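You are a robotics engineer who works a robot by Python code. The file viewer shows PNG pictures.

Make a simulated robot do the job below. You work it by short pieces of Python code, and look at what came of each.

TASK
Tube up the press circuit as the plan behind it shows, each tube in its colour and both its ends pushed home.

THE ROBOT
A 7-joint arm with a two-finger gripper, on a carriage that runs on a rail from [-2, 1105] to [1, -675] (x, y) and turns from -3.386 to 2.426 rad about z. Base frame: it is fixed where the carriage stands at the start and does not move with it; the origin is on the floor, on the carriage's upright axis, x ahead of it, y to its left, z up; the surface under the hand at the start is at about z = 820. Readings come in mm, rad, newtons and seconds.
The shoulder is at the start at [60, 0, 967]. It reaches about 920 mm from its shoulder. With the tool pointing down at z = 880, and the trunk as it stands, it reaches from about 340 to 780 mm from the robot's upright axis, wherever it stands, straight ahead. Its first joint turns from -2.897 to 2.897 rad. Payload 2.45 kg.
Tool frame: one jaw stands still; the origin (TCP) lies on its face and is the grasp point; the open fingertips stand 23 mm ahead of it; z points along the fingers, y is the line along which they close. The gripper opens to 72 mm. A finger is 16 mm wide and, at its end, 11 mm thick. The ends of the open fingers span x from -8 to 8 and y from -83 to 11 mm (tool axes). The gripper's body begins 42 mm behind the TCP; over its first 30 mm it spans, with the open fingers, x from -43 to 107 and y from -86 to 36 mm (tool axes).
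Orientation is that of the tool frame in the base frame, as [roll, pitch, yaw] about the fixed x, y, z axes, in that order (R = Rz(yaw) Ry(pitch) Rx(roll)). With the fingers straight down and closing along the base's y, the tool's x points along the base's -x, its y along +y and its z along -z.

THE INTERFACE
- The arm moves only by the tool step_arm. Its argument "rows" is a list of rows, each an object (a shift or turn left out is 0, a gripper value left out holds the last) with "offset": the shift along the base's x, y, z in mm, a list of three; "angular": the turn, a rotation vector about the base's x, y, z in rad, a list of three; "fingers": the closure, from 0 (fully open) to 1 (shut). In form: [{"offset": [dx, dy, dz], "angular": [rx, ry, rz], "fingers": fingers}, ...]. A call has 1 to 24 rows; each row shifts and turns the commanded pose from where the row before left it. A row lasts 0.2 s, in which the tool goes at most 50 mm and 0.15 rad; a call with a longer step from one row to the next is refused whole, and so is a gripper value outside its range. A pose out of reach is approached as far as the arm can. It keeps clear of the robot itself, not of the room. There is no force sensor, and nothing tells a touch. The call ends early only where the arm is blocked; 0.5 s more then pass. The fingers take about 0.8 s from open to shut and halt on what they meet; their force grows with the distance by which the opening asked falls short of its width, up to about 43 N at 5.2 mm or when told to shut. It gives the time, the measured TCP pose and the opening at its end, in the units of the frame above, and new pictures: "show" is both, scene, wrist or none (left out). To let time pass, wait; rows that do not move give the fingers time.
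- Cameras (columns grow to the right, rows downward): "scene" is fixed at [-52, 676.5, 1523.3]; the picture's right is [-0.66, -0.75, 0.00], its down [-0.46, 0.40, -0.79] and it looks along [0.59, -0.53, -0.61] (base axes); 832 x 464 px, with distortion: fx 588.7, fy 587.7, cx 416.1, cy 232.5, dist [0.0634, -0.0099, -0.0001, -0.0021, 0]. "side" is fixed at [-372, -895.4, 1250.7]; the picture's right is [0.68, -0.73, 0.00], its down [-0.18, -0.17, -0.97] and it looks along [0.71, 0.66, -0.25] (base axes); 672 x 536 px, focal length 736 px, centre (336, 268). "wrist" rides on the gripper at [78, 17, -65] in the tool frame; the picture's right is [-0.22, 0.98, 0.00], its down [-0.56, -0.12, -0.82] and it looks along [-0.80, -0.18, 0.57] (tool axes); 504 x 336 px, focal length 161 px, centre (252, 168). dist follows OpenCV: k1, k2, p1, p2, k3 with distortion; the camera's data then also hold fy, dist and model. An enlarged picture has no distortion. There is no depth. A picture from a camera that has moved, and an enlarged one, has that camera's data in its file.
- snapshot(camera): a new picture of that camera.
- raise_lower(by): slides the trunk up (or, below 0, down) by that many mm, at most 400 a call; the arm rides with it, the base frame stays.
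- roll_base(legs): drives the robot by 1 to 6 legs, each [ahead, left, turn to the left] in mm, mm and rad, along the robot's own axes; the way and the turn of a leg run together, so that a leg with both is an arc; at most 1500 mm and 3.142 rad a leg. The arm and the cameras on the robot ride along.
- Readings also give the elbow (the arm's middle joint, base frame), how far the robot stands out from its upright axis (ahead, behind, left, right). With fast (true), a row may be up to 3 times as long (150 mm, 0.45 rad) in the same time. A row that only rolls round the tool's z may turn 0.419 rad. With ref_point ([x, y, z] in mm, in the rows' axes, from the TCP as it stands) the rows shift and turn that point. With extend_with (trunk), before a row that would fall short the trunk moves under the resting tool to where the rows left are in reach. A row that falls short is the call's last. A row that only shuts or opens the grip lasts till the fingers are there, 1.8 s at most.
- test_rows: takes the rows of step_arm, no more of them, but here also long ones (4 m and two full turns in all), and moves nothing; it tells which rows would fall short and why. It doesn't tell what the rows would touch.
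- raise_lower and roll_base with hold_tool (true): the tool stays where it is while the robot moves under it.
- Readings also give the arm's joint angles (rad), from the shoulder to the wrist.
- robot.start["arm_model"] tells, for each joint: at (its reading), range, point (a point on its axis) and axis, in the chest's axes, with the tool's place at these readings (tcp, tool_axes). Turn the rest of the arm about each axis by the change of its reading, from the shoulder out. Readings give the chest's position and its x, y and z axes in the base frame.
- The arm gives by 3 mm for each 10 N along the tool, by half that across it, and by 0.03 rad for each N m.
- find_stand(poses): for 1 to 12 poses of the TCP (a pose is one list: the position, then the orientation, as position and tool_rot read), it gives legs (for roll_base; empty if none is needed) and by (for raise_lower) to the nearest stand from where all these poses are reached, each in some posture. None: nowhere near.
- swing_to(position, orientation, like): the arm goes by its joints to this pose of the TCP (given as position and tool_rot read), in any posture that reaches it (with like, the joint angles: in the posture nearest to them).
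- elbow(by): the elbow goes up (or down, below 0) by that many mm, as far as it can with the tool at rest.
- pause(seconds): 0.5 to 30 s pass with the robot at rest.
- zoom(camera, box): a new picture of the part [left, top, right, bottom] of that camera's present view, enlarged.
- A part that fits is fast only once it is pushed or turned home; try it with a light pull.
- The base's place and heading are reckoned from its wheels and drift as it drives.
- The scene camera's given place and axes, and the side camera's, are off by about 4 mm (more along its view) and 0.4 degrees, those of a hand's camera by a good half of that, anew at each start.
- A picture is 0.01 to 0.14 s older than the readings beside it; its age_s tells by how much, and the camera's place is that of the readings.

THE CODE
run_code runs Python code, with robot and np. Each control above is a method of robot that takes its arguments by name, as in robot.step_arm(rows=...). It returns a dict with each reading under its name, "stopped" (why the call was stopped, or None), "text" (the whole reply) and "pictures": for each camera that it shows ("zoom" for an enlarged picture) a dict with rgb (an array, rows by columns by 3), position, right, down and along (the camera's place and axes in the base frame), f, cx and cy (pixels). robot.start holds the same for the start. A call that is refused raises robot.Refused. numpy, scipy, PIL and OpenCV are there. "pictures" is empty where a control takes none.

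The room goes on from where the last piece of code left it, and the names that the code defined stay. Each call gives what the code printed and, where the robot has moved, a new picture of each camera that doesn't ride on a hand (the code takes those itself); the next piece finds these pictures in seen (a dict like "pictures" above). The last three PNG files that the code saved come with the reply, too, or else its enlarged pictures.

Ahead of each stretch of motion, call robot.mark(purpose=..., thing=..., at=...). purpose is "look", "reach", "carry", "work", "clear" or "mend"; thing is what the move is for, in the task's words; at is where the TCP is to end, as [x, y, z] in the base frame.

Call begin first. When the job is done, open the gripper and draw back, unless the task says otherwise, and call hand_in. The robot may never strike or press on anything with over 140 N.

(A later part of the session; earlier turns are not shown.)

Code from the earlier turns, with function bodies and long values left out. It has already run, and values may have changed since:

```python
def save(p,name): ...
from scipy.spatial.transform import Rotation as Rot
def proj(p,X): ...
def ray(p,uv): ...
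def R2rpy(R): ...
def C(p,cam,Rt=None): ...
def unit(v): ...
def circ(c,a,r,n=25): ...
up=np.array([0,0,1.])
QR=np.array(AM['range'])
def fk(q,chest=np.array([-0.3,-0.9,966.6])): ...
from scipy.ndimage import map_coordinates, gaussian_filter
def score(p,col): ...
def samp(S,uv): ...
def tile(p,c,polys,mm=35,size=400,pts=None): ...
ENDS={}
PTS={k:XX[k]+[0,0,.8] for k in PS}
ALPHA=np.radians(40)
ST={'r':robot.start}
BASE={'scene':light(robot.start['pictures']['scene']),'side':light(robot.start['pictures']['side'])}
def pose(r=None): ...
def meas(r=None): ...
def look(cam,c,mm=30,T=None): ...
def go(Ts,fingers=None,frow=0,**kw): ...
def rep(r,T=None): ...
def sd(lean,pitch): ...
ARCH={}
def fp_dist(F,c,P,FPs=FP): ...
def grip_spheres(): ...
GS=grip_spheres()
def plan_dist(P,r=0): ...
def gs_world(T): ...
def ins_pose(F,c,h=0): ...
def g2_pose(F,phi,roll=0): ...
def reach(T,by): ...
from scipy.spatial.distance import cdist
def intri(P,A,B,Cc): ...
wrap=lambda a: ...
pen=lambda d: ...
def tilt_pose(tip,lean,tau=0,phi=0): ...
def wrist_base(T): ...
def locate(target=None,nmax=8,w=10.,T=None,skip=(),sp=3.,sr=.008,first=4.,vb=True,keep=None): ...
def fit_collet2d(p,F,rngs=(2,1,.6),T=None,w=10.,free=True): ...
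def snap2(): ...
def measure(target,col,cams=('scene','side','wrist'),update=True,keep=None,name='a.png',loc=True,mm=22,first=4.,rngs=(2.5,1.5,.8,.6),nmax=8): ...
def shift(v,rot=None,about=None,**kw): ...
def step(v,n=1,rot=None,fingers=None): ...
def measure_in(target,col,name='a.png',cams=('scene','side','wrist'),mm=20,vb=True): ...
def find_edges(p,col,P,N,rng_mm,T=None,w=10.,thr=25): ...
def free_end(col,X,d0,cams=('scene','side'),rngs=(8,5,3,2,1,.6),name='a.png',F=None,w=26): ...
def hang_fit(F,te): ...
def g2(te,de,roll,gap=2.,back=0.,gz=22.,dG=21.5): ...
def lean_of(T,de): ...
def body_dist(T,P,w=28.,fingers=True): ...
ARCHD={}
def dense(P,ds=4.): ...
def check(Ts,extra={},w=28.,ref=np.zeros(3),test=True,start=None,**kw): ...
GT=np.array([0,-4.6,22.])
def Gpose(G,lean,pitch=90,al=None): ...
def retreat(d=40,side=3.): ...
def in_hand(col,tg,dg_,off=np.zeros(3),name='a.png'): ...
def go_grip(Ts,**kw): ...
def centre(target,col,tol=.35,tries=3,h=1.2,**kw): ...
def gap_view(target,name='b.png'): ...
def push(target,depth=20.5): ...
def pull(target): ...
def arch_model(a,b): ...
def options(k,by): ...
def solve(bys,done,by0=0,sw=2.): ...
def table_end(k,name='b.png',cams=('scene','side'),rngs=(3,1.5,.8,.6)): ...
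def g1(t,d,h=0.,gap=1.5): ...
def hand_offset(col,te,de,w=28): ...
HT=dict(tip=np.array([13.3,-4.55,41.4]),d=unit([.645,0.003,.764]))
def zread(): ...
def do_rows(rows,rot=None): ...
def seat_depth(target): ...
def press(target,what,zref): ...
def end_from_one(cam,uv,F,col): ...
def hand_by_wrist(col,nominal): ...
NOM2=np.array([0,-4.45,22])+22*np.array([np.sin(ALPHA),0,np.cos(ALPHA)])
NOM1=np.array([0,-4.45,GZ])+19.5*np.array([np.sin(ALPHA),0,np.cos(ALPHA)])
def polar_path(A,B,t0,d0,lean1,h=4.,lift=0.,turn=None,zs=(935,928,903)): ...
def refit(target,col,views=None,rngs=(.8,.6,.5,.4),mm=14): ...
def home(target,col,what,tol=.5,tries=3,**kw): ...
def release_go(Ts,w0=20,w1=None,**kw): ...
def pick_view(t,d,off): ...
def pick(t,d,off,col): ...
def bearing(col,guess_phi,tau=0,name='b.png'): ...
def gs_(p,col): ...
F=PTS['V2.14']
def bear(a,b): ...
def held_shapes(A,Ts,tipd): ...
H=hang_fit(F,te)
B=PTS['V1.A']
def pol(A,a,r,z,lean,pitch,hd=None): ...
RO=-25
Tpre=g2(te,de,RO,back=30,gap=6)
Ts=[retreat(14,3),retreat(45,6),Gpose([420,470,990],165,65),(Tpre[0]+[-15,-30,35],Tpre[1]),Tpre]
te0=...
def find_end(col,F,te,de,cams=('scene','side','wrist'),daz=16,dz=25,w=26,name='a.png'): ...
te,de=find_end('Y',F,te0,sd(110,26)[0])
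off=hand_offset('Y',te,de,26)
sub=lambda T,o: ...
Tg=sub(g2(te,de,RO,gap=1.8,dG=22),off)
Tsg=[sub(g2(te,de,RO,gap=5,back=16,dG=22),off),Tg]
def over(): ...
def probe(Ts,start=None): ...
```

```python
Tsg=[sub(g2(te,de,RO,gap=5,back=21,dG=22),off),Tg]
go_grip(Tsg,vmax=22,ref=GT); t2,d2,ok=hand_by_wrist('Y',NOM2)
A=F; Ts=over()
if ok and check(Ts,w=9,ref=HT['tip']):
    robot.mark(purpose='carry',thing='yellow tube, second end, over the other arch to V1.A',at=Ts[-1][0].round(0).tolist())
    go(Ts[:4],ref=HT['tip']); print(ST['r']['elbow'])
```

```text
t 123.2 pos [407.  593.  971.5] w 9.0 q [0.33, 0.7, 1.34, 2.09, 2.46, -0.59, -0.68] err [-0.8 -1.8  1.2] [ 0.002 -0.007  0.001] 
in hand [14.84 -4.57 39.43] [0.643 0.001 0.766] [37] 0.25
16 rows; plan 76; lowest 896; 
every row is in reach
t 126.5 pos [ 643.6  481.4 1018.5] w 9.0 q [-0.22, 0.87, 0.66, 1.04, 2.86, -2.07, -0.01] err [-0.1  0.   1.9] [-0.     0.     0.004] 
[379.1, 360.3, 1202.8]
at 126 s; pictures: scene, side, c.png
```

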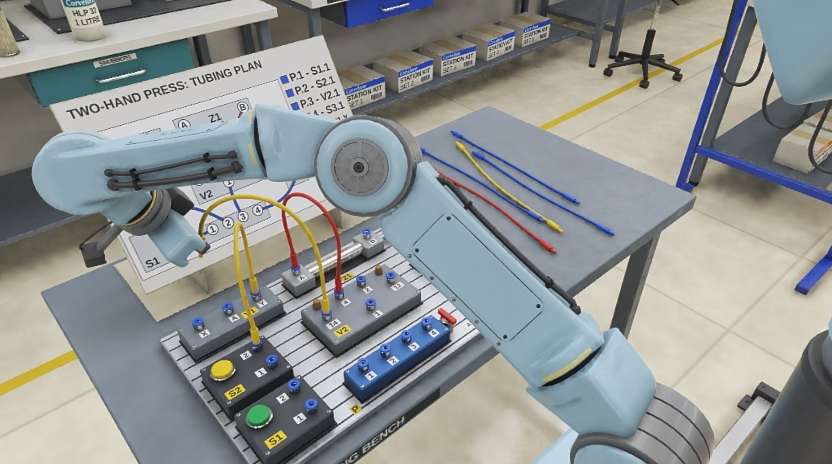

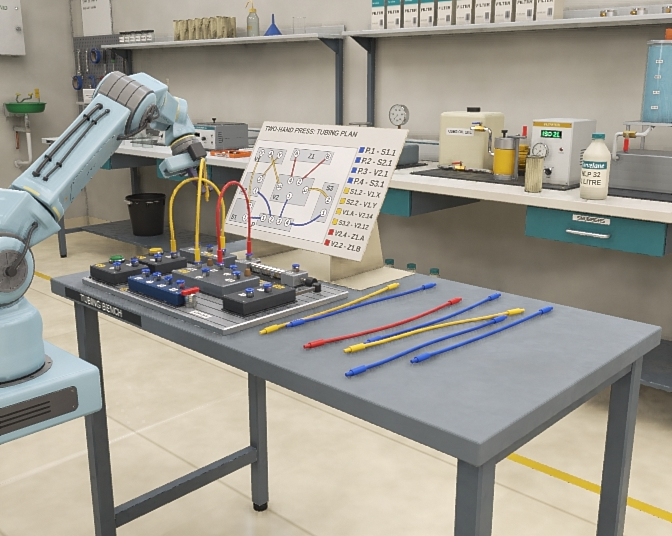

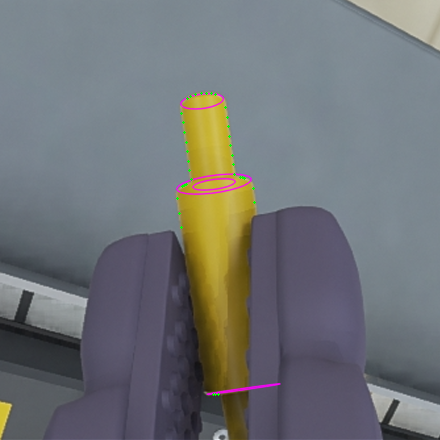

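```python
F=B
if check(Ts[4:],w=9,ref=HT['tip'],vmax=30):
    go(Ts[4:],ref=HT['tip'],vmax=30); print(ST['r']['elbow']); t2,d2=measure('V1.A','Y')
```

```text
5 rows; plan 76; lowest 896; 
every row is in reach
t 127.9 pos [639.9 472.1 921.6] w 9.0 q [-0.19, 1.07, 0.76, 1.07, 2.81, -2.24, 0.14] err [-1.4 -1.6  3. ] [ 0.    -0.006 -0.007] 
[419.5, 361.7, 1137.1]
locate: shift [-0.43 -2.51  1.33] turn [ 0.0007 -0.0057 -0.0045] sd [0.06 0.14 0.09] | V1.A:1.0 V1.X:1.3 S2.1:6.3 S1.2:1.0 V2.14:0.8 V2.4:1.5 | out ['S2.2', 'V1.Y']
tip - V1.A: [-0.06 -1.11  5.09] dir [ 0.011  0.016 -1.   ] {'n': [21, 52, 30], 'rms': 0.43, 'sd': [0.03, 0.04, 0.03, 0.0, 0.0]} 
  in hand [15.69 -4.37 38.33] [0.654 0.006 0.756] change [0.21 1.36 0.3 ]
at 128 s; pictures: scene, side, a.png
```

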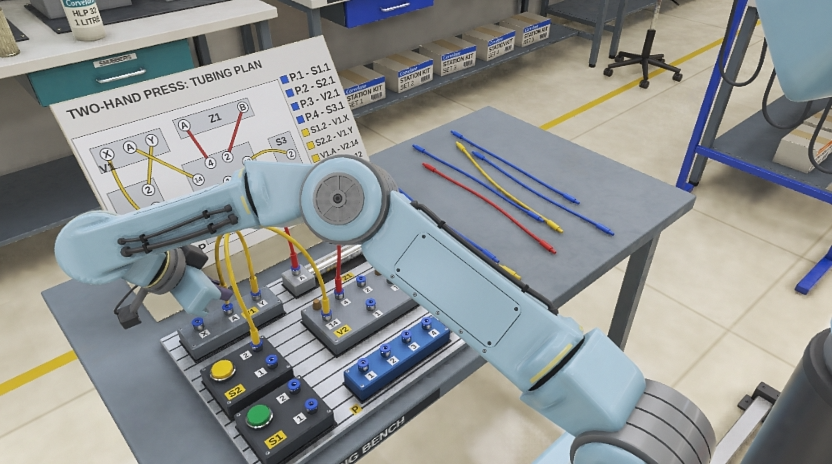

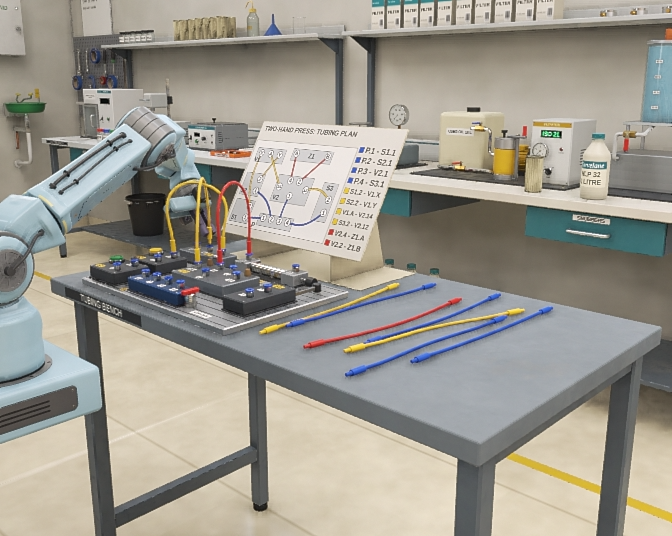

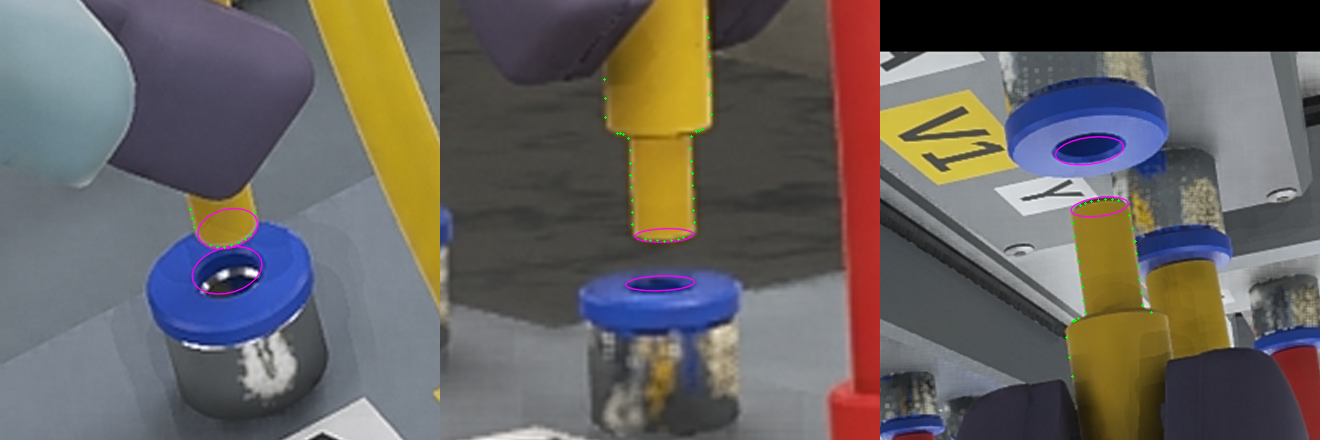

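```python
ok=home('V1.A','Y','the yellow tube',tol=.75); print(ST['r']['elbow'])
```

```text
t 128.5 pos [640.6 471.9 916.5] w 9.0 q [-0.19, 1.08, 0.76, 1.07, 2.81, -2.23, 0.14] err [-0.8 -2.9  1.8] [ 0.    -0.007 -0.006] 
locate: shift [-0.79 -1.63  1.33] turn [ 0.0003 -0.0071 -0.0038] sd [0.06 0.1  0.07] | V1.X:1.3 S2.2:5.3 V1.Y:0.4 S2.1:5.3 S1.2:2.4 V2.14:1.7 P.1:1.6 | out ['V1.A']
tip - V1.A: [-0.29  0.82  1.2 ] dir [ 0.006  0.019 -1.   ] {'n': [22, 52, 32], 'rms': 0.49, 'sd': [0.05, 0.05, 0.03, 0.0, 0.0]} 
  in hand [15.66 -4.37 38.36] [ 0.657 -0.001  0.754] change [ 0.   -0.05 -0.01]
t 128.7 pos [640.6 472.  916.3] w 9.0 q [-0.19, 1.08, 0.76, 1.07, 2.81, -2.23, 0.14] err [-1.  -2.1  1.6] [ 0.    -0.007 -0.006] 
locate: shift [-1.05 -0.84  1.02] turn [ 0.0002 -0.0066 -0.0041] sd [0.06 0.09 0.07] | V1.X:0.7 S2.2:4.9 V1.Y:0.6 S2.1:5.5 S1.2:2.4 V2.14:0.5 P.1:0.3 | out ['V1.A']
tip - V1.A: [-0.34  0.95  0.82] dir [ 0.01   0.018 -1.   ] {'n': [21, 52, 32], 'rms': 0.5, 'sd': [0.04, 0.05, 0.03, 0.0, 0.0]} 
  in hand [15.74 -4.38 38.39] [0.656 0.004 0.754] change [-0.01  0.04 -0.07]
t 129.1 pos [640.5 473.3 916.6] w 9.0 q [-0.19, 1.08, 0.76, 1.07, 2.81, -2.23, 0.14] err [-1.4 -0.   1.9] [ 0.    -0.006 -0.007] 
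locate: shift [-0.67 -0.67  0.97] turn [-0.0009 -0.0038 -0.0051] sd [0.12 0.16 0.16] | V1.X:8.7 S2.2:1.2 S2.1:3.3 S1.2:2.1 V2.14:0.6 | out ['V1.A', 'V1.Y', 'V2.4']
tip - V1.A: [0.29 0.58 1.23] dir [ 0.011  0.02  -1.   ] {'n': [22, 52, 31], 'rms': 0.44, 'sd': [0.04, 0.04, 0.04, 0.0, 0.0]} 
  in hand [15.7  -4.3  37.85] [0.659 0.008 0.752] change [0.07 0.32 0.44]
t 129.7 pos [639.3 472.  913.4] w 9.0 q [-0.18, 1.09, 0.78, 1.07, 2.79, -2.25, 0.16] err [-2.4 -1.   4.4] [ 0.    -0.01  -0.003] 
seated: by readings 2.3, by picture 2.3 (n 25, side -0.03)
t 130.6 pos [640.3 473.  903.5] w 9.0 q [-0.18, 1.1, 0.78, 1.07, 2.78, -2.24, 0.16] err [-1.4  0.  10.5] [-0.007 -0.006 -0.002] 
depth by readings 11.8
t 131.2 pos [640.5 472.7 903.7] w 9.0 q [-0.18, 1.1, 0.78, 1.07, 2.79, -2.23, 0.15] err [-1.2 -0.3 -1.8] [ 0.001 -0.    -0.003] 
depth under the pull 11.4
[421.3, 360.8, 1126.2]
at 131 s; pictures: scene, side, a.png, b.png
```

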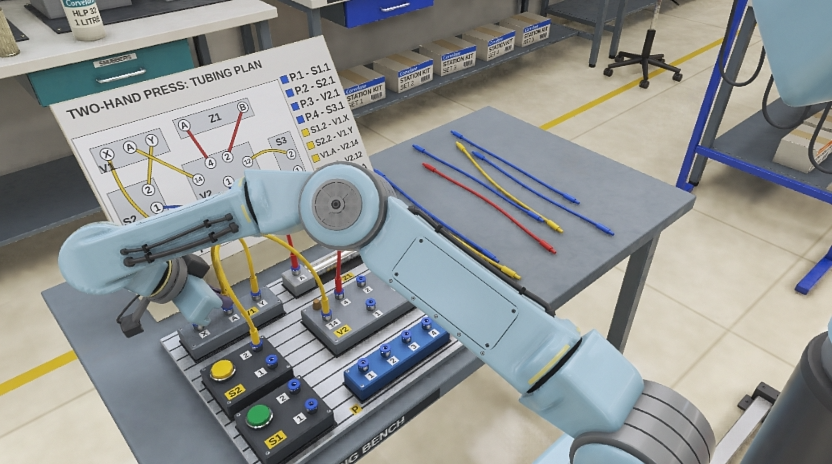

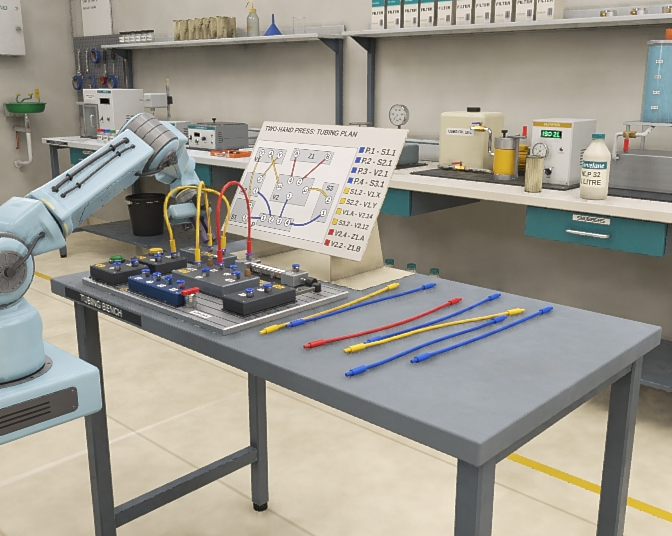

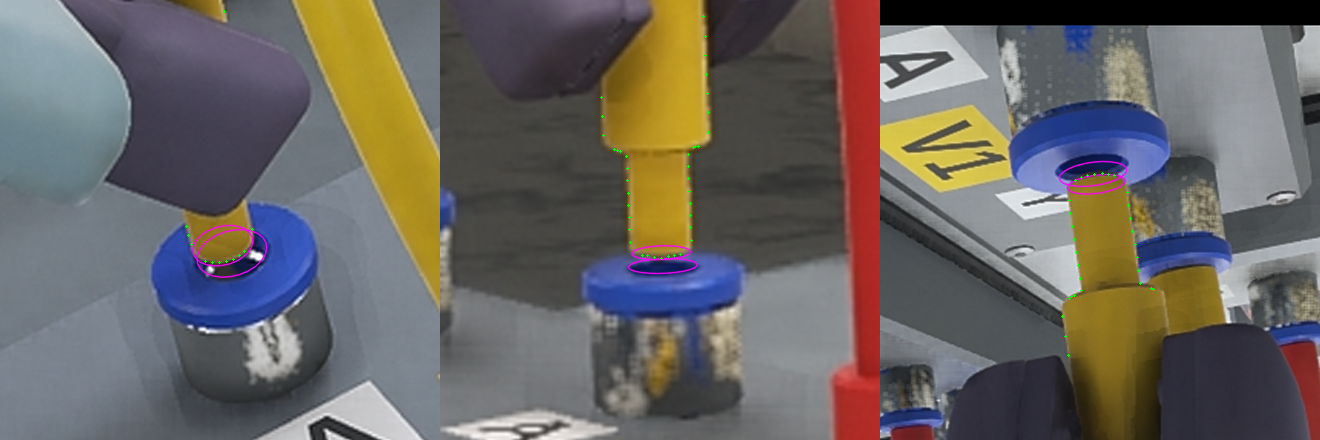

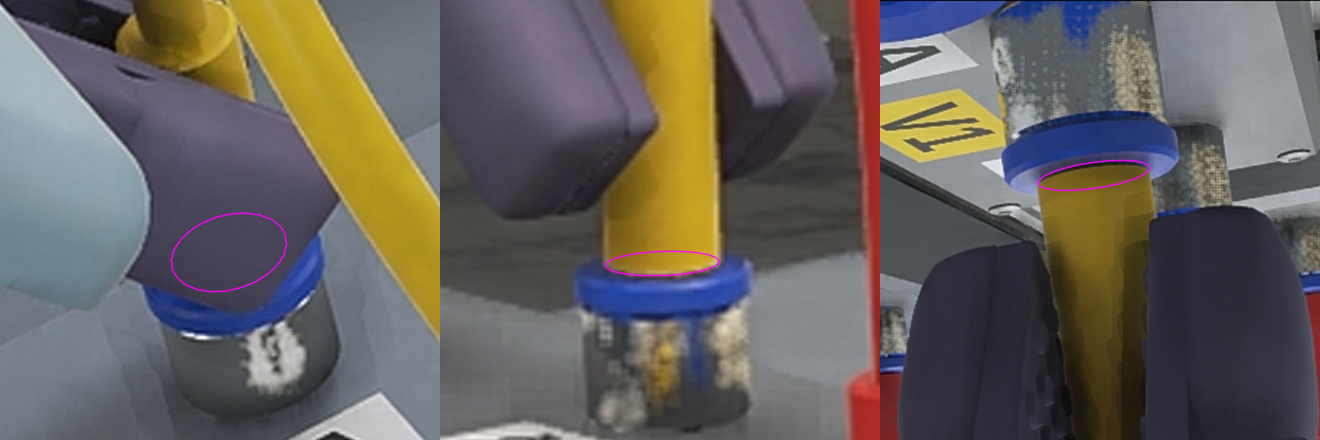

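```python
ARCHD['y3']=ARCH['y3']; ST.pop('est',None)
import inspect
def home(target,col,what,tol=.9,tries=3,**kw):
    F=PTS[target]; t2,d2=ST['tip']
    robot.mark(purpose='work',thing='push %s home in %s'%(what,target),at=(pose()[0]+F-11*up-t2).round(0).tolist())
    for it in range(tries+1):
        h=t2[2]-F[2]; e=np.linalg.norm((t2-F)[:2])
        if e<tol and h<3.2: break
        if it==tries:
            if e>1.1: print('NOT CENTRED'); return False
            break
        tilt=np.cross(d2,-up); rot=tilt*.8 if np.linalg.norm(tilt)>.04 else None
        v=np.r_[(F-t2)[:2]*max(.6,1-.45/max(e,1e-3)),min(0,1.3-h) if h>.3 else .8-h]
        first=shift(v,rot)[0]-pose()[0]; do_rows([dict(offset=first.round(3).tolist(),angular=(np.zeros(3) if rot is None else rot).round(5).tolist())],rot); ST.pop('est',None)
        t2,d2=measure(target,col,**kw)
    z0=zread(); lat=(F-t2)*.6
    r=do_rows([dict(offset=[round(float(lat[0]),3),round(float(lat[1]),3),float(-h-1)]),dict(offset=[0,0,-3.5])])
    n,dep,side=seat_depth(target); print('seated: by readings %.1f, by picture %.1f (n %d, side %.2f)'%(z0-zread()-h,dep,n,side))
    if r['stopped'] or dep<1.6 or n<16 or abs(side)>.8: save(ST['sv'],'b.png'); print('NOT ENTERED'); ST['zref']=z0-h; return False
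    return press(target,what,z0-h)
t,d=ENDS['B3n']
Ts=[retreat(14,3),retreat(45,5),Gpose([560,555,960],120,88),Gpose([450,500,975],160,80),Gpose([400,250,990],180,60),Gpose([400,20,975],178,35),g1(t,d,75,3),g1(t,d,25,2.5)]
ok=check(Ts,{'y3':ARCH['y3'][:-5]},ref=GT,w=22,vmax=47)
```

```text
29 rows; plan 74; lowest 865; y3 10(fix@0%)
would fall short: row 15, 16, 17, 18, 19, 20, 21 (row 15: joint 5 at its end (1 is at the shoulder); short by 31.0 mm and 0.07 rad; another posture of the arm reaches the last pose; with extend_with the robot looks for a place from which the rows are in reach)
at 131 s; pictures: scene, side
```

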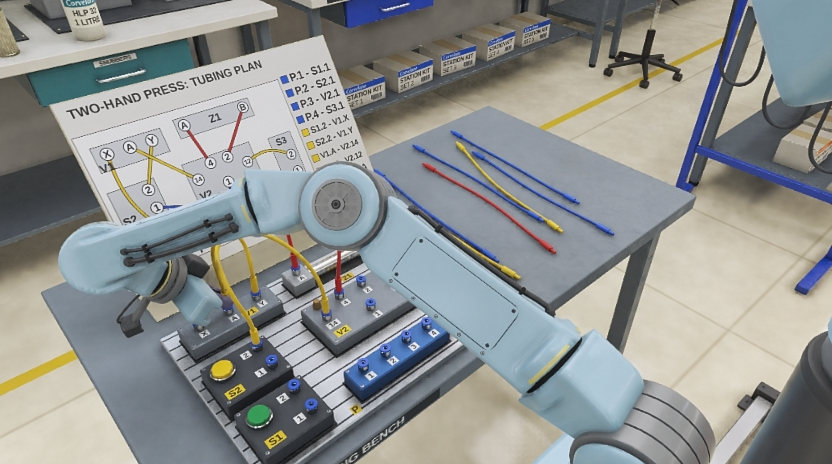

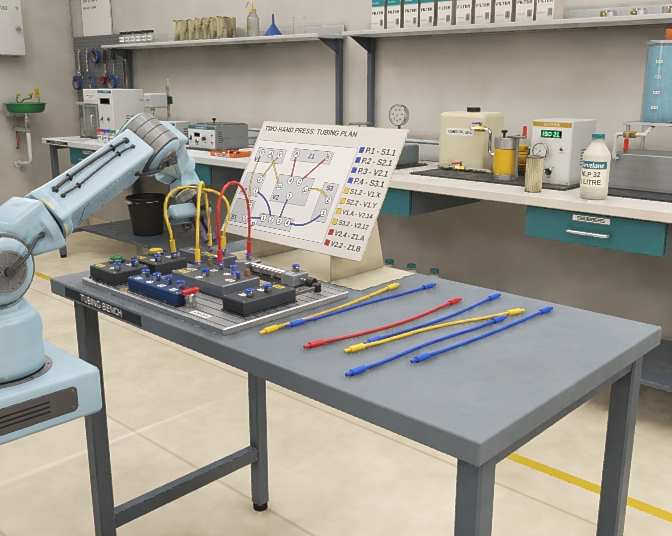

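```python
def chest():
    r=ST['r']; A=np.array(r['chest axes']); return np.array(r['chest position']),A
CH=np.array([-0.5,269.3,966.8]); CHR=Rot.from_rotvec([0,0,-.0056]).as_matrix()
def fkw(q):
    p,R,P,A=fk(q,np.zeros(3)); return CHR@p+CH,CHR@R,P@CHR.T+CH,A@CHR.T
print(fkw(ST['r']['joint angles'])[0],meas()[0],fkw(ST['r']['joint angles'])[2][3])
def ik(T,q,pref=None,n=60,wn=.05):
    q=np.array(q,float)
    for i in range(n):
        p,R,P,A=fkw(q); e=np.r_[(T[0]-p)/300,Rot.from_matrix(T[1]@R.T).as_rotvec()]; J=np.vstack([np.cross(A,p-P).T/300,A.T])
        Ji=J.T@np.linalg.inv(J@J.T+1e-4*np.eye(6)); dq=Ji@e
        if pref is not None: dq+=(np.eye(7)-Ji@J)@(np.array([0,0,pref-q[2],0,0,0,0]))*.5
        q=q+dq/max(1,np.abs(dq).max()/.3)
    return (q+np.pi)%(2*np.pi)-np.pi,np.linalg.norm(e)
def both(T,q3=0):
    out=[]
    for s6 in(1,-1):
        for q5 in(0,2,-2):
            w=T[0]-181.6*T[1][:,2]-CH-[60,0,0]; q,e=ik(T,[-np.arctan2(w[1],w[0]),.7,q3,1.5,q5,s6*1.2,0],q3)
            if e<2e-3 and q[5]*s6>0 and q[3]>0: out.append(q.round(2).tolist()); break
    return out
for T in Ts[1:]: print(T[0].round(0),both(T))
```

```text
[639.94358951 472.97742252 904.91776075] [640.5 472.7 903.7] [ 422.77818022  360.98144369 1127.36374485]
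[647. 502. 940.] [[-0.54, 1.01, -0.0, 0.89, -1.25, 2.0, 1.53], [-0.54, 1.01, 0.0, 0.89, -3.07, -2.0, -0.29]]
[557. 569. 977.] [[-0.74, 0.71, -0.0, 1.38, -1.13, 1.53, 1.61], [-0.74, 0.71, 0.0, 1.38, 2.91, -1.53, -0.64]]
[441. 508. 994.] [[-0.74, 0.26, -0.0, 2.08, -0.98, 0.81, 1.45], [-0.74, 0.26, -0.0, 2.08, 2.59, -0.81, -1.27]]
[ 396.  255. 1012.] [[0.04, -0.01, -0.0, 2.29, -0.19, 0.8, -0.26], [0.04, -0.01, 0.0, 2.29, -2.92, -0.8, -2.99]]
[406.  24. 996.] [[0.55, 0.36, 0.0, 1.84, -0.53, 1.38, -0.85], [0.55, 0.36, 0.0, 1.84, -2.89, -1.38, 3.08]]
[ 417. -205.  916.] [[0.77, 1.09, -0.0, 0.86, -1.45, 2.4, -1.59], [0.77, 1.09, 0.0, 0.86, -2.78, -2.4, -2.91]]
[ 417. -205.  866.] [[0.77, 1.16, -0.0, 0.88, -1.35, 2.27, -1.45], [0.77, 1.16, 0.0, 0.88, -2.86, -2.27, -2.96]]
at 131 s; pictures: none, as the robot has not moved
```

```python
Ts=[retreat(14,3),retreat(45,5),Gpose([565,555,975],118,88),Gpose([440,490,1050],160,80)]
if check(Ts,{'y3':ARCH['y3'][:-5]},ref=GT,w=22,vmax=45):
    robot.mark(purpose='clear',thing='yellow tube in V1.A',at=Ts[-1][0].round(0).tolist())
    release_go(Ts,20,24,ref=GT,vmax=45)
def swing_sim(T,like):
    qa=np.array(ST['r']['joint angles']); qb,e=ik(T,like,like[2]); print('to',qb.round(2),round(e,4))
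    for s in np.linspace(0,1,11):
        p,R,P,A=fkw(qa+(qb-qa)*s); Tt=(p,R); dd=min((body_dist(Tt,dense(v))[0],k) for k,v in ARCHD.items()); W=gs_world(Tt)
        print('%.1f'%s,p.round(0),'z',R[:,2].round(2),'arch %.0f %s'%dd,'low %.0f'%(W[:,2]-GS[:,3]).min(),'plan %.0f'%plan_dist(W,GS[:,3]),'elbow',P[3].round(0))
    return qb
Tsw=g1(t,d,95,3); qb=swing_sim(Tsw,[.6,1.1,-.3,.9,-1.1,2.2,-1.5])
```

```text
12 rows; plan 74; lowest 883; y3 10(fix@0%)
every row is in reach
t 134.5 pos [ 429.9  496.3 1069.3] w 23.9 q [0.36, 0.8, 1.76, 2.0, 2.52, -2.0, -0.46] err [-1.3 -1.8  0.2] [-0.001 -0.001  0.   ] 
to [ 0.66  1.09 -0.3   0.84 -1.23  2.36 -1.7 ] 0.0
0.0 [ 430.  495. 1069.] z [ 0.47 -0.17 -0.86] arch 110 y2 low 1045 plan 330 elbow [ 341.  201. 1254.]
0.1 [ 533.  498. 1040.] z [ 0.54 -0.02 -0.84] arch 11 y2 low 1010 plan 226 elbow [ 351.  189. 1240.]
0.2 [ 640.  472. 1022.] z [ 0.68  0.11 -0.72] arch -14 y3 low 988 plan 125 elbow [ 360.  174. 1225.]
0.3 [ 726.  423. 1009.] z [ 0.79  0.22 -0.57] arch 3 y3 low 975 plan 41 elbow [ 367.  157. 1210.]
0.4 [777. 359. 986.] z [ 0.81  0.34 -0.48] arch -11 r1 low 947 plan -18 elbow [ 371.  140. 1196.]
0.5 [788. 282. 944.] z [ 0.72  0.44 -0.53] arch 38 r1 low 901 plan -51 elbow [ 373.  121. 1181.]
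0.6 [759. 185. 888.] z [ 0.53  0.45 -0.72] arch 152 r1 low 861 plan -56 elbow [ 373.  102. 1167.]
0.7 [692.  68. 842.] z [ 0.22  0.33 -0.92] arch 243 r1 low 813 plan 27 elbow [ 370.   83. 1154.]
0.8 [598. -53. 834.] z [-0.16  0.15 -0.98] arch 336 r1 low 803 plan 155 elbow [ 365.   64. 1143.]
0.9 [ 498. -149.  872.] z [-0.52  0.03 -0.85] arch 410 r1 low 844 plan 251 elbow [ 358.   46. 1132.]
1.0 [ 417. -205.  936.] z [-0.77  0.05 -0.64] arch 469 r1 low 915 plan 325 elbow [ 349.   28. 1123.]
at 135 s; pictures: scene, side
```

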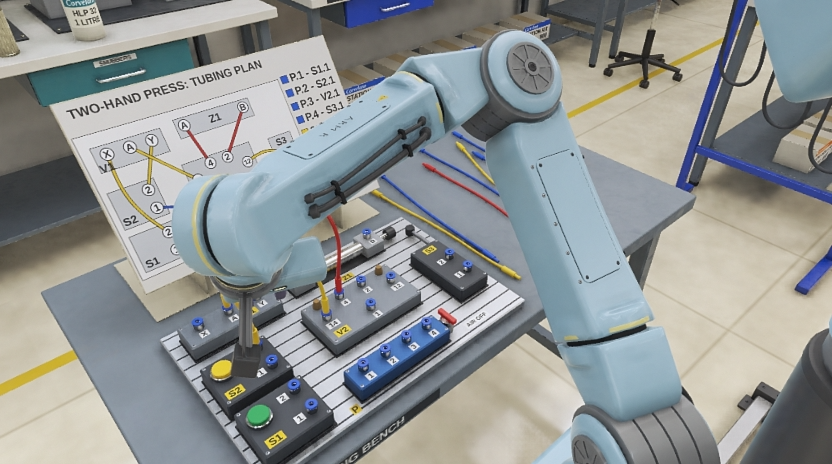

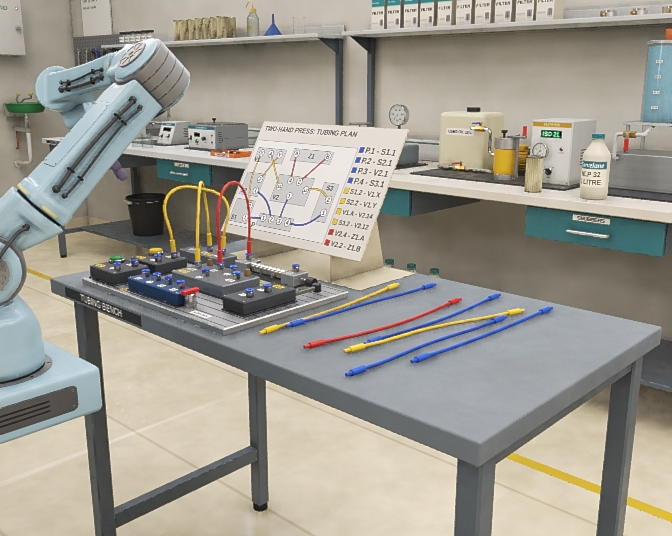

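```python
ALLP=np.vstack([dense(v,8) for v in ARCHD.values()])
def swing_eval(qa,qb):
    Ps=[];cl=1e9;pl=1e9;low=1e9;rot=0;Rl=None
    for s in np.linspace(0,1,15):
        p,R,P,A=fkw(qa+(qb-qa)*s); W=gs_world((p,R)); Ps.append(p); cl=min(cl,(cdist(W,ALLP)-GS[:,3:]).min()); pl=min(pl,plan_dist(W,GS[:,3])); low=min(low,(W[:,2]-GS[:,3]).min())
        if Rl is not None: rot+=Rot.from_matrix(R@Rl.T).magnitude()
        Rl=R
    Ps=np.array(Ps); u=unit(Ps[-1]-Ps[0]); s=np.clip((Ps-Ps[0])@u,0,np.linalg.norm(Ps[-1]-Ps[0])); dev=np.linalg.norm(Ps-Ps[0]-np.outer(s,u),axis=1).max()
    return cl,pl,low,dev,min(Ps[0,2],Ps[-1,2])-Ps[:,2].min(),np.linalg.norm(np.diff(Ps,axis=0),axis=1).sum(),rot
qa=np.array(ST['r']['joint angles']); R_=[]
for gx in(340,400):
  for gy in(50,200,330):
    for gz in(1080,1170):
      for lean,pit in((180,60),(180,80),(170,95),(160,70)):
        T=Gpose([gx,gy,gz],lean,pit)
        for q3 in(0,.7):
            w=T[0]-181.6*T[1][:,2]-CH-[60,0,0]; qb,e=ik(T,[-np.arctan2(w[1],w[0])+q3*.7,.2,q3,2.,0,.9,0],q3,n=30)
            if e>3e-3 or qb[5]<.25 or (qb<QR[:,0]+.1).any() or (qb>QR[:,1]-.1).any(): continue
            v=swing_eval(qa,qb); R_.append((v,(gx,gy,gz,lean,pit),qb))
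R_=[r for r in R_ if r[0][3]<185 and r[0][4]<40]; R_.sort(key=lambda r:-min(r[0][0],70)+r[0][5]*.03+r[1][1]*.03+r[1][2]*.03)
for v,g,qb in R_[:12]: print(np.round(v,1),g,qb.round(2))
```

```text
[  80.6  288.9 1044.7   92.4    0.   322.     1.9] (400, 330, 1080, 170, 95) [ 0.5  -0.39  0.68  2.42 -0.22  0.34  0.43]
[  83.3  285.2 1043.8   97.7    0.   372.3    2. ] (340, 330, 1080, 160, 70) [ 0.59 -0.42  0.68  2.27 -0.13  1.03  0.08]
[  76.7  274.9 1042.7  102.7    0.   379.6    2.1] (340, 330, 1080, 180, 60) [ 0.67 -0.35  0.69  2.21 -0.08  1.22 -0.45]
[  81.3  272.6 1043.1  121.6    0.   394.2    2.2] (400, 330, 1080, 160, 70) [ 0.5  -0.19  0.7   2.15 -0.34  0.98  0.33]
[  67.6  285.1 1042.4   78.2    0.4  318.8    1.5] (340, 330, 1080, 180, 80) [ 0.68 -0.56  0.61  2.39  0.29  0.86 -0.6 ]
[  75.8  261.5 1041.8  126.7    0.   397.6    2.2] (400, 330, 1080, 180, 60) [ 0.56 -0.13  0.7   2.08 -0.25  1.16 -0.22]
[  83.   265.3 1027.9  111.5   12.6  399.6    1.9] (400, 330, 1080, 180, 80) [-0.27 -0.24 -0.    2.28 -0.42  0.7   0.25]
[  96.3  288.9 1031.1  108.4    9.5  429.7    2. ] (340, 330, 1080, 180, 80) [-0.36 -0.39  0.    2.39 -0.48  0.77  0.33]
[  73.1  247.6 1020.2  134.2   17.2  438.4    2.1] (400, 330, 1080, 180, 60) [-0.22 -0.1  -0.    2.08 -0.36  1.16 -0.08]
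[  91.7  270.  1023.1  121.4   15.5  448.6    2.1] (340, 330, 1080, 180, 60) [-0.27 -0.24 -0.    2.21 -0.38  1.18 -0.04]
[  89.3  264.1 1024.9  136.2   13.4  453.9    2.2] (400, 330, 1080, 160, 70) [-0.32 -0.14 -0.    2.15 -0.55  1.02  0.54]
[  79.6  284.7 1044.7  128.4    0.   365.8    1.8] (400, 330, 1170, 170, 95) [ 0.6  -0.5   0.61  2.18  0.01  0.7  -0.05]
at 135 s; pictures: none, as the robot has not moved
```

```python
T=Gpose([395,310,1080],180,76); qb,e=ik(T,[-.1,-.2,.15,2.2,-.3,.8,.1],.15); v=swing_eval(qa,qb); print(qb.round(2),np.round(v,1))
if v[0]>60 and v[3]<170:
    robot.mark(purpose='reach',thing='blue tube for S2.1 - P.2, first end',at=g1(t,d)[0].round(0).tolist())
    r=robot.swing_to(position=(T[0]+[-1.2,-.5,.6]).round(2).tolist(),orientation=R2rpy(T[1]).round(4).tolist(),like=qb.round(3).tolist()); ST['r']=r; ST['cmd']=T; rep(r,T); print(r['elbow'])
    Ts=[Gpose([400,60,1020],179,42),g1(t,d,75,3),g1(t,d,25,2.5)]
    if not r['stopped'] and r['joint angles'][5]>0 and check(Ts,ref=GT,w=24,vmax=46):
        go(Ts,ref=GT,vmax=46); t,d=table_end('B3n'); off=hand_offset('B',t,d,24); pick_view(t,d,off)
```

```text
[-0.   -0.24  0.15  2.26 -0.25  0.78 -0.02] [  68.8  256.  1030.   103.2   10.6  386.1    1.8]
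t 140.6 pos [ 384.4  314.4 1100.5] w 23.9 q [0.0, -0.24, 0.15, 2.26, -0.24, 0.77, -0.03] err [-1.  -0.2  0.7] [-0.001 -0.006  0.005] 
[-0.3, 273.0, 1372.7]
15 rows; plan 308; lowest 865; 
every row is in reach
t 144.1 pos [ 415.9 -206.2  866.6] w 23.9 q [0.6, 1.2, -0.46, 0.88, -0.95, 2.15, -1.57] err [-1.3 -1.2  0.9] [-0.003  0.004  0.   ] 
B3n [ 377.7 -209.9  824.3] [-0.998  0.068  0.001] [43, 62] 0.19 moved [-0. -0. -0.]
hand offset [ 0.58 -3.39  0.65] [36] 0.33
at 144 s; pictures: scene, side, b.png, a.png
```

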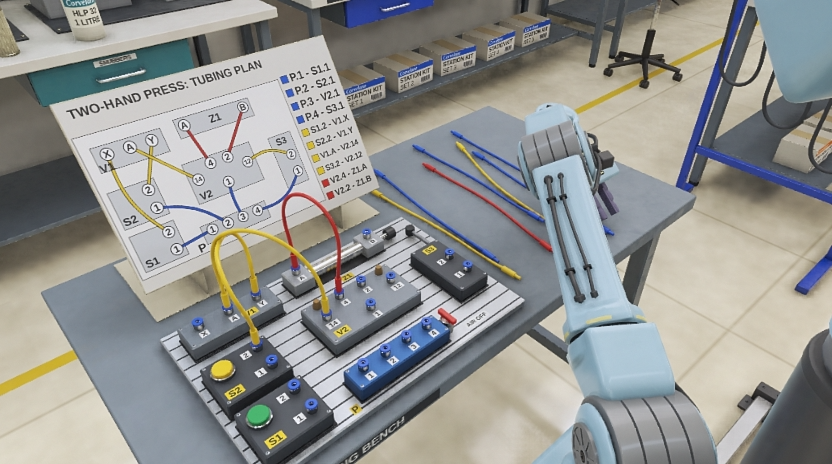

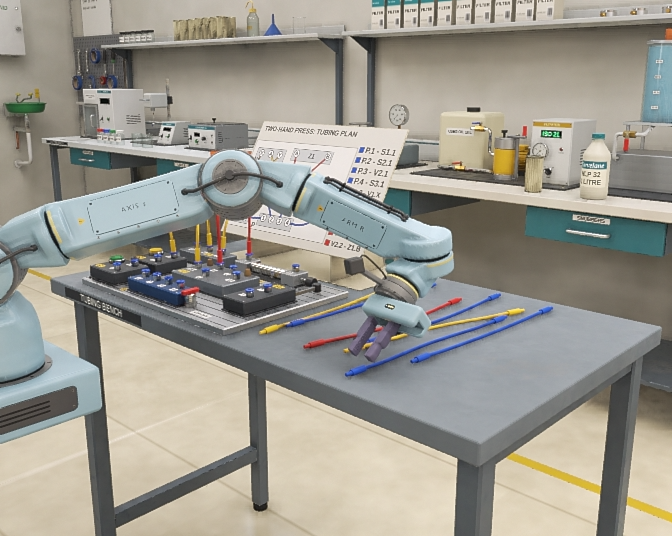

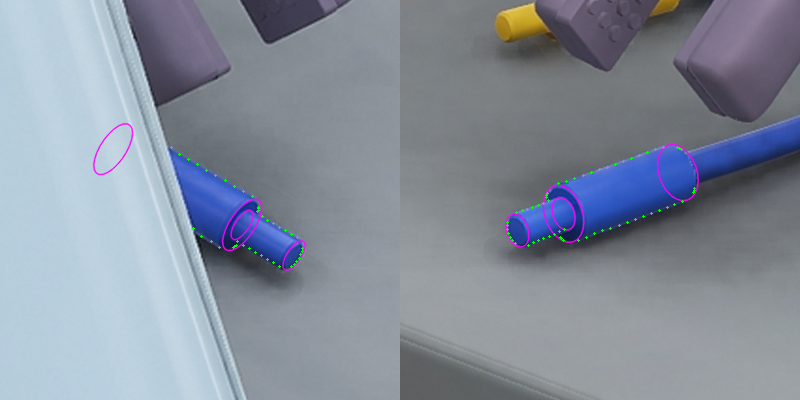

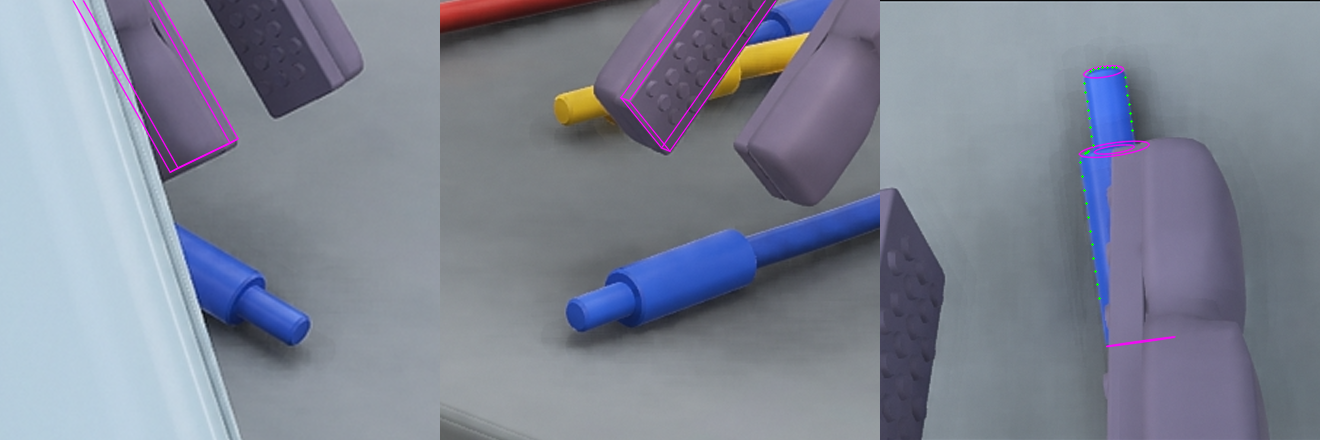

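```python
def pick(t,d,off,col):
    go_grip([sub(g1(t,d,13,2.2),off),sub(g1(t,d,-.2,1.4),off)],vmax=20,ref=GT); return hand_by_wrist(col,NOM1)
t2,d2,ok=pick(t,d,off*[1,.9,1],'B'); F=PTS['S2.1']
Ts=[tilt_pose([388,-209,880],176,77,-4),tilt_pose([425,-185,1005],175,62,-12),tilt_pose([455,-100,1060],172,55,-65),tilt_pose([462,50,1060],168,42,-110),tilt_pose([468,260,1020],166,18,-108)]
if ok and check(Ts,w=9,ref=HT['tip']):
    robot.mark(purpose='carry',thing='blue tube, first end, to S2.1',at=tilt_pose(F,165)[0].round(0).tolist())
    go(Ts,ref=HT['tip'])
```

```text
t 145.7 pos [ 415.3 -204.   840.9] w 8.9 q [0.6, 1.22, -0.44, 0.91, -0.91, 2.08, -1.5] err [-1.2 -0.9  1.1] [-0.005  0.002  0.001] 
in hand [12.45 -4.62 40.31] [0.643 0.001 0.766] [38] 0.31
24 rows; plan 305; lowest 839; 
every row is in reach
t 151.0 pos [ 448.5  256.6 1058.5] w 8.9 q [0.08, -0.1, -0.0, 2.4, 0.99, 0.17, -0.75] err [-1.  -0.3  0.4] [ 0.001 -0.001 -0.001]
at 151 s; pictures: scene, side, c.png
```

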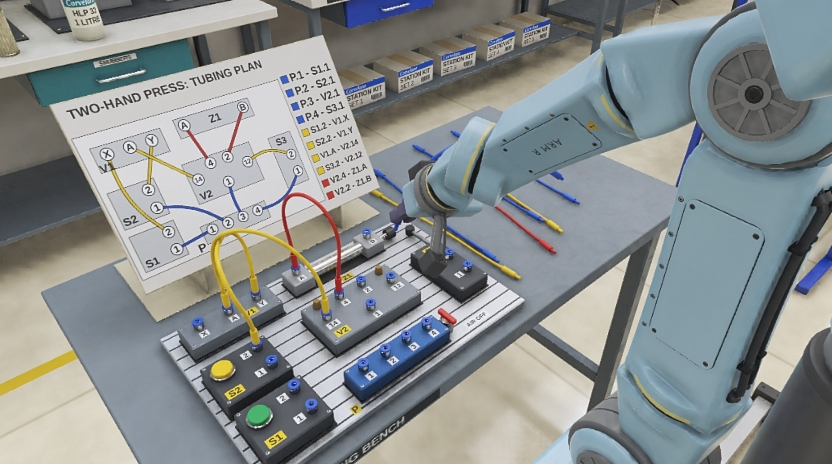

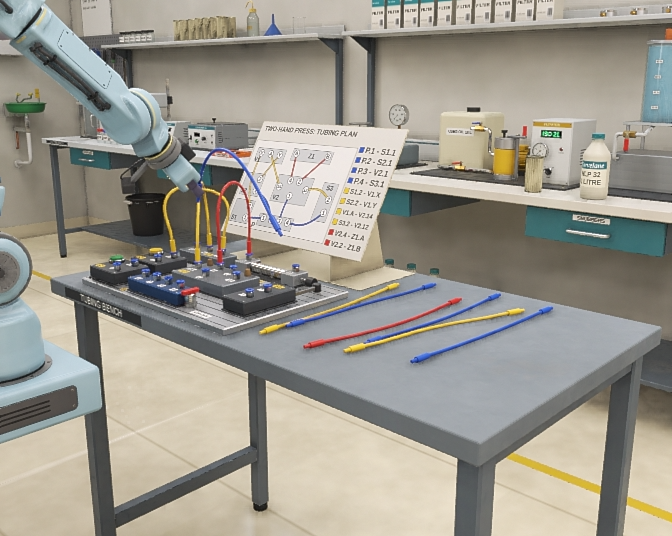

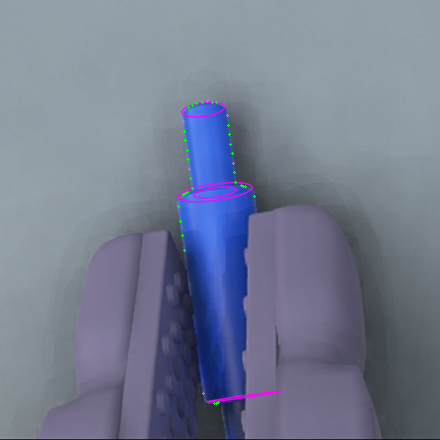

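```python
def bear1(cam,uv,r=310):
    b=C(BASE[cam],cam); tp=pose()[0]+pose()[1]@HT['tip']; P=b['position']+np.outer(np.linspace(100,2500,5000),ray(b,uv)); e=np.linalg.norm((P-tp)[:,:2],axis=1)-r
    for j in np.where(e[:-1]*e[1:]<0)[0]: print('end',P[j].round(0),'bearing %.0f'%(np.degrees(np.arctan2(*(P[j]-tp)[[1,0]]))%360))
bear1('side',(281,236))
_measure=measure
def measure(target,col,plug=True,**kw):
    if plug: return _measure(target,col,**kw)
    F=PTS[target]; Te=locate(target,w=9,first=2.5); t2=Te[0]+Te[1]@HT['tip']; d2=Te[1]@HT['d']; print('tip - %s:'%target,(t2-F).round(2),'dir',d2.round(3))
    V=[p for p in[look(k,t2,26) for k in('scene','side','wrist')] if p is not None]; ST['tip']=(t2,d2); ST['V']=V
    save(np.hstack([tile(p,F+[0,0,4],[circ(t2,d2,2.9),circ(F,up,3.4),circ(t2-11.05*d2,d2,5.1)],16,440) for p in V]),'a.png'); return t2,d2
Ts=[tilt_pose([474,420,975],165,9,-108),tilt_pose(F+[-5,0,38],165,1,-108),tilt_pose(F+[0,0,5.5],165)]
if check(Ts,w=9,ref=HT['tip'],vmax=36):
    go(Ts,ref=HT['tip'],vmax=36); t2,d2=measure('S2.1','B',rngs=(1.8,1.2,.8,.6))
```

```text
end [ 404.  -44. 1007.] bearing 258
end [763. 353. 894.] bearing 18
10 rows; plan 247; lowest 898; 
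every row is in reach
t 154.9 pos [484.  472.5 918.7] w 8.9 q [1.7, -0.67, 2.09, 2.22, 0.5, 0.09, 0.37] err [ 0.   0.5 -1.1] [-0.     0.001 -0.   ] 
locate: shift [ 0.56  0.87 -1.22] turn [ 0.0019  0.0046 -0.001 ] sd [0.06 0.06 0.07] | S2.1:2.2 S1.2:1.3 S2.2:2.4 V2.14:5.0 V1.X:1.2 V2.1:0.4 | out ['V1.A', 'V2.4']
tip - S2.1: [-1.44  1.7   4.78] dir [-0.025  0.01  -1.   ] {'n': [0, 40, 33], 'rms': 0.38, 'sd': [0.05, 0.06, 0.04, 0.0, 0.0]} 
  in hand [13.58 -4.35 38.62] [0.659 0.004 0.752] change [-1.81  0.77  0.58]
at 157 s; pictures: scene, side, a.png
```

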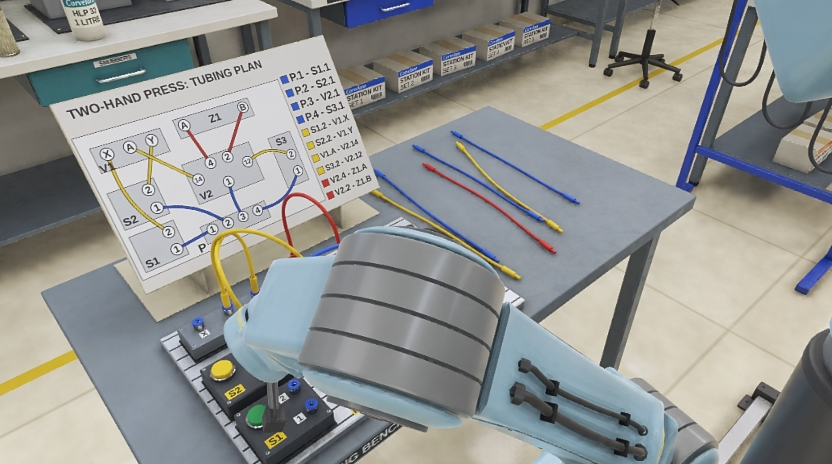

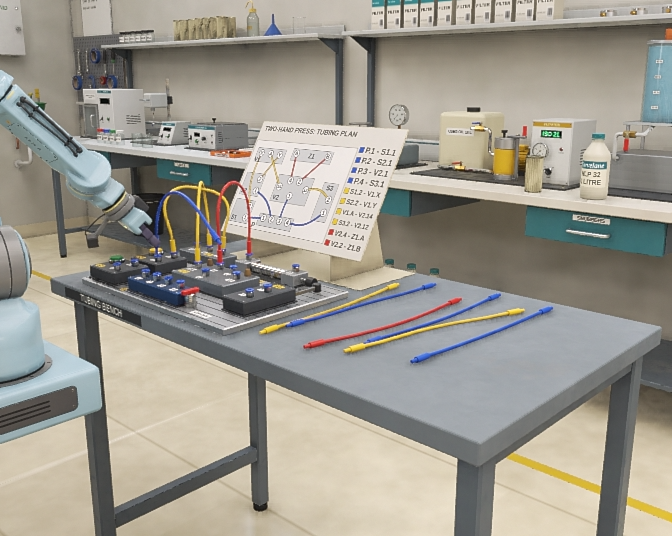

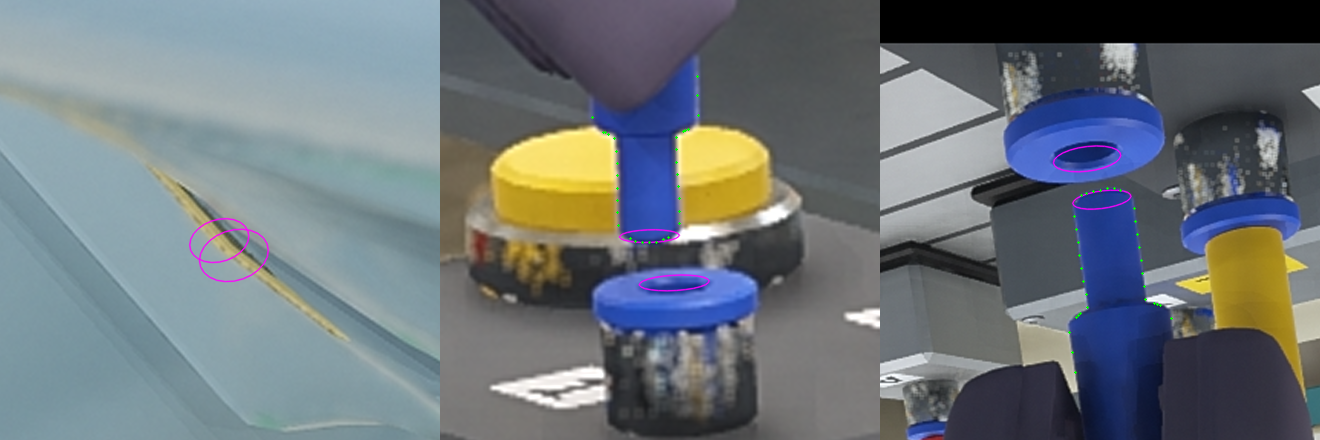

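```python
ok=home('S2.1','B','the blue tube',plug=False); print(ST['r']['elbow'])
```

```text
t 158.0 pos [483.8 471.8 916.7] w 8.9 q [1.72, -0.67, 2.11, 2.22, 0.5, 0.07, 0.37] err [-1.3  1.2  0.4] [-0.     0.001 -0.001] 
locate: shift [ 0.73  0.42 -1.23] turn [ 0.0019  0.004  -0.0009] sd [0.06 0.06 0.06] | S2.1:1.6 S1.2:1.1 S2.2:0.8 V2.14:4.8 V1.X:0.5 V2.1:0.9 V1.A:2.6 | out ['V2.4']
tip - S2.1: [-0.1  -0.11  1.3 ] dir [-0.024  0.01  -1.   ]
t 160.6 pos [485.7 471.3 912.2] w 8.9 q [1.73, -0.67, 2.12, 2.22, 0.51, 0.06, 0.37] err [0.5 0.6 1.7] [ 0.001 -0.001 -0.   ] 
seated: by readings 2.9, by picture 2.4 (n 29, side -0.03)
t 161.4 pos [484.3 470.6 903.4] w 8.9 q [1.75, -0.68, 2.16, 2.24, 0.53, 0.0, 0.39] err [-0.9 -0.1  8.9] [-0.001 -0.017  0.004] 
depth by readings 11.9
t 162.8 pos [485.4 471.4 903.4] w 8.9 q [1.75, -0.67, 2.15, 2.23, 0.52, 0.04, 0.38] err [ 0.2  0.7 -3.6] [0.005 0.007 0.001] 
depth under the pull 11.8
[140.5, 528.1, 1270.8]
at 163 s; pictures: scene, side, a.png, b.png
```

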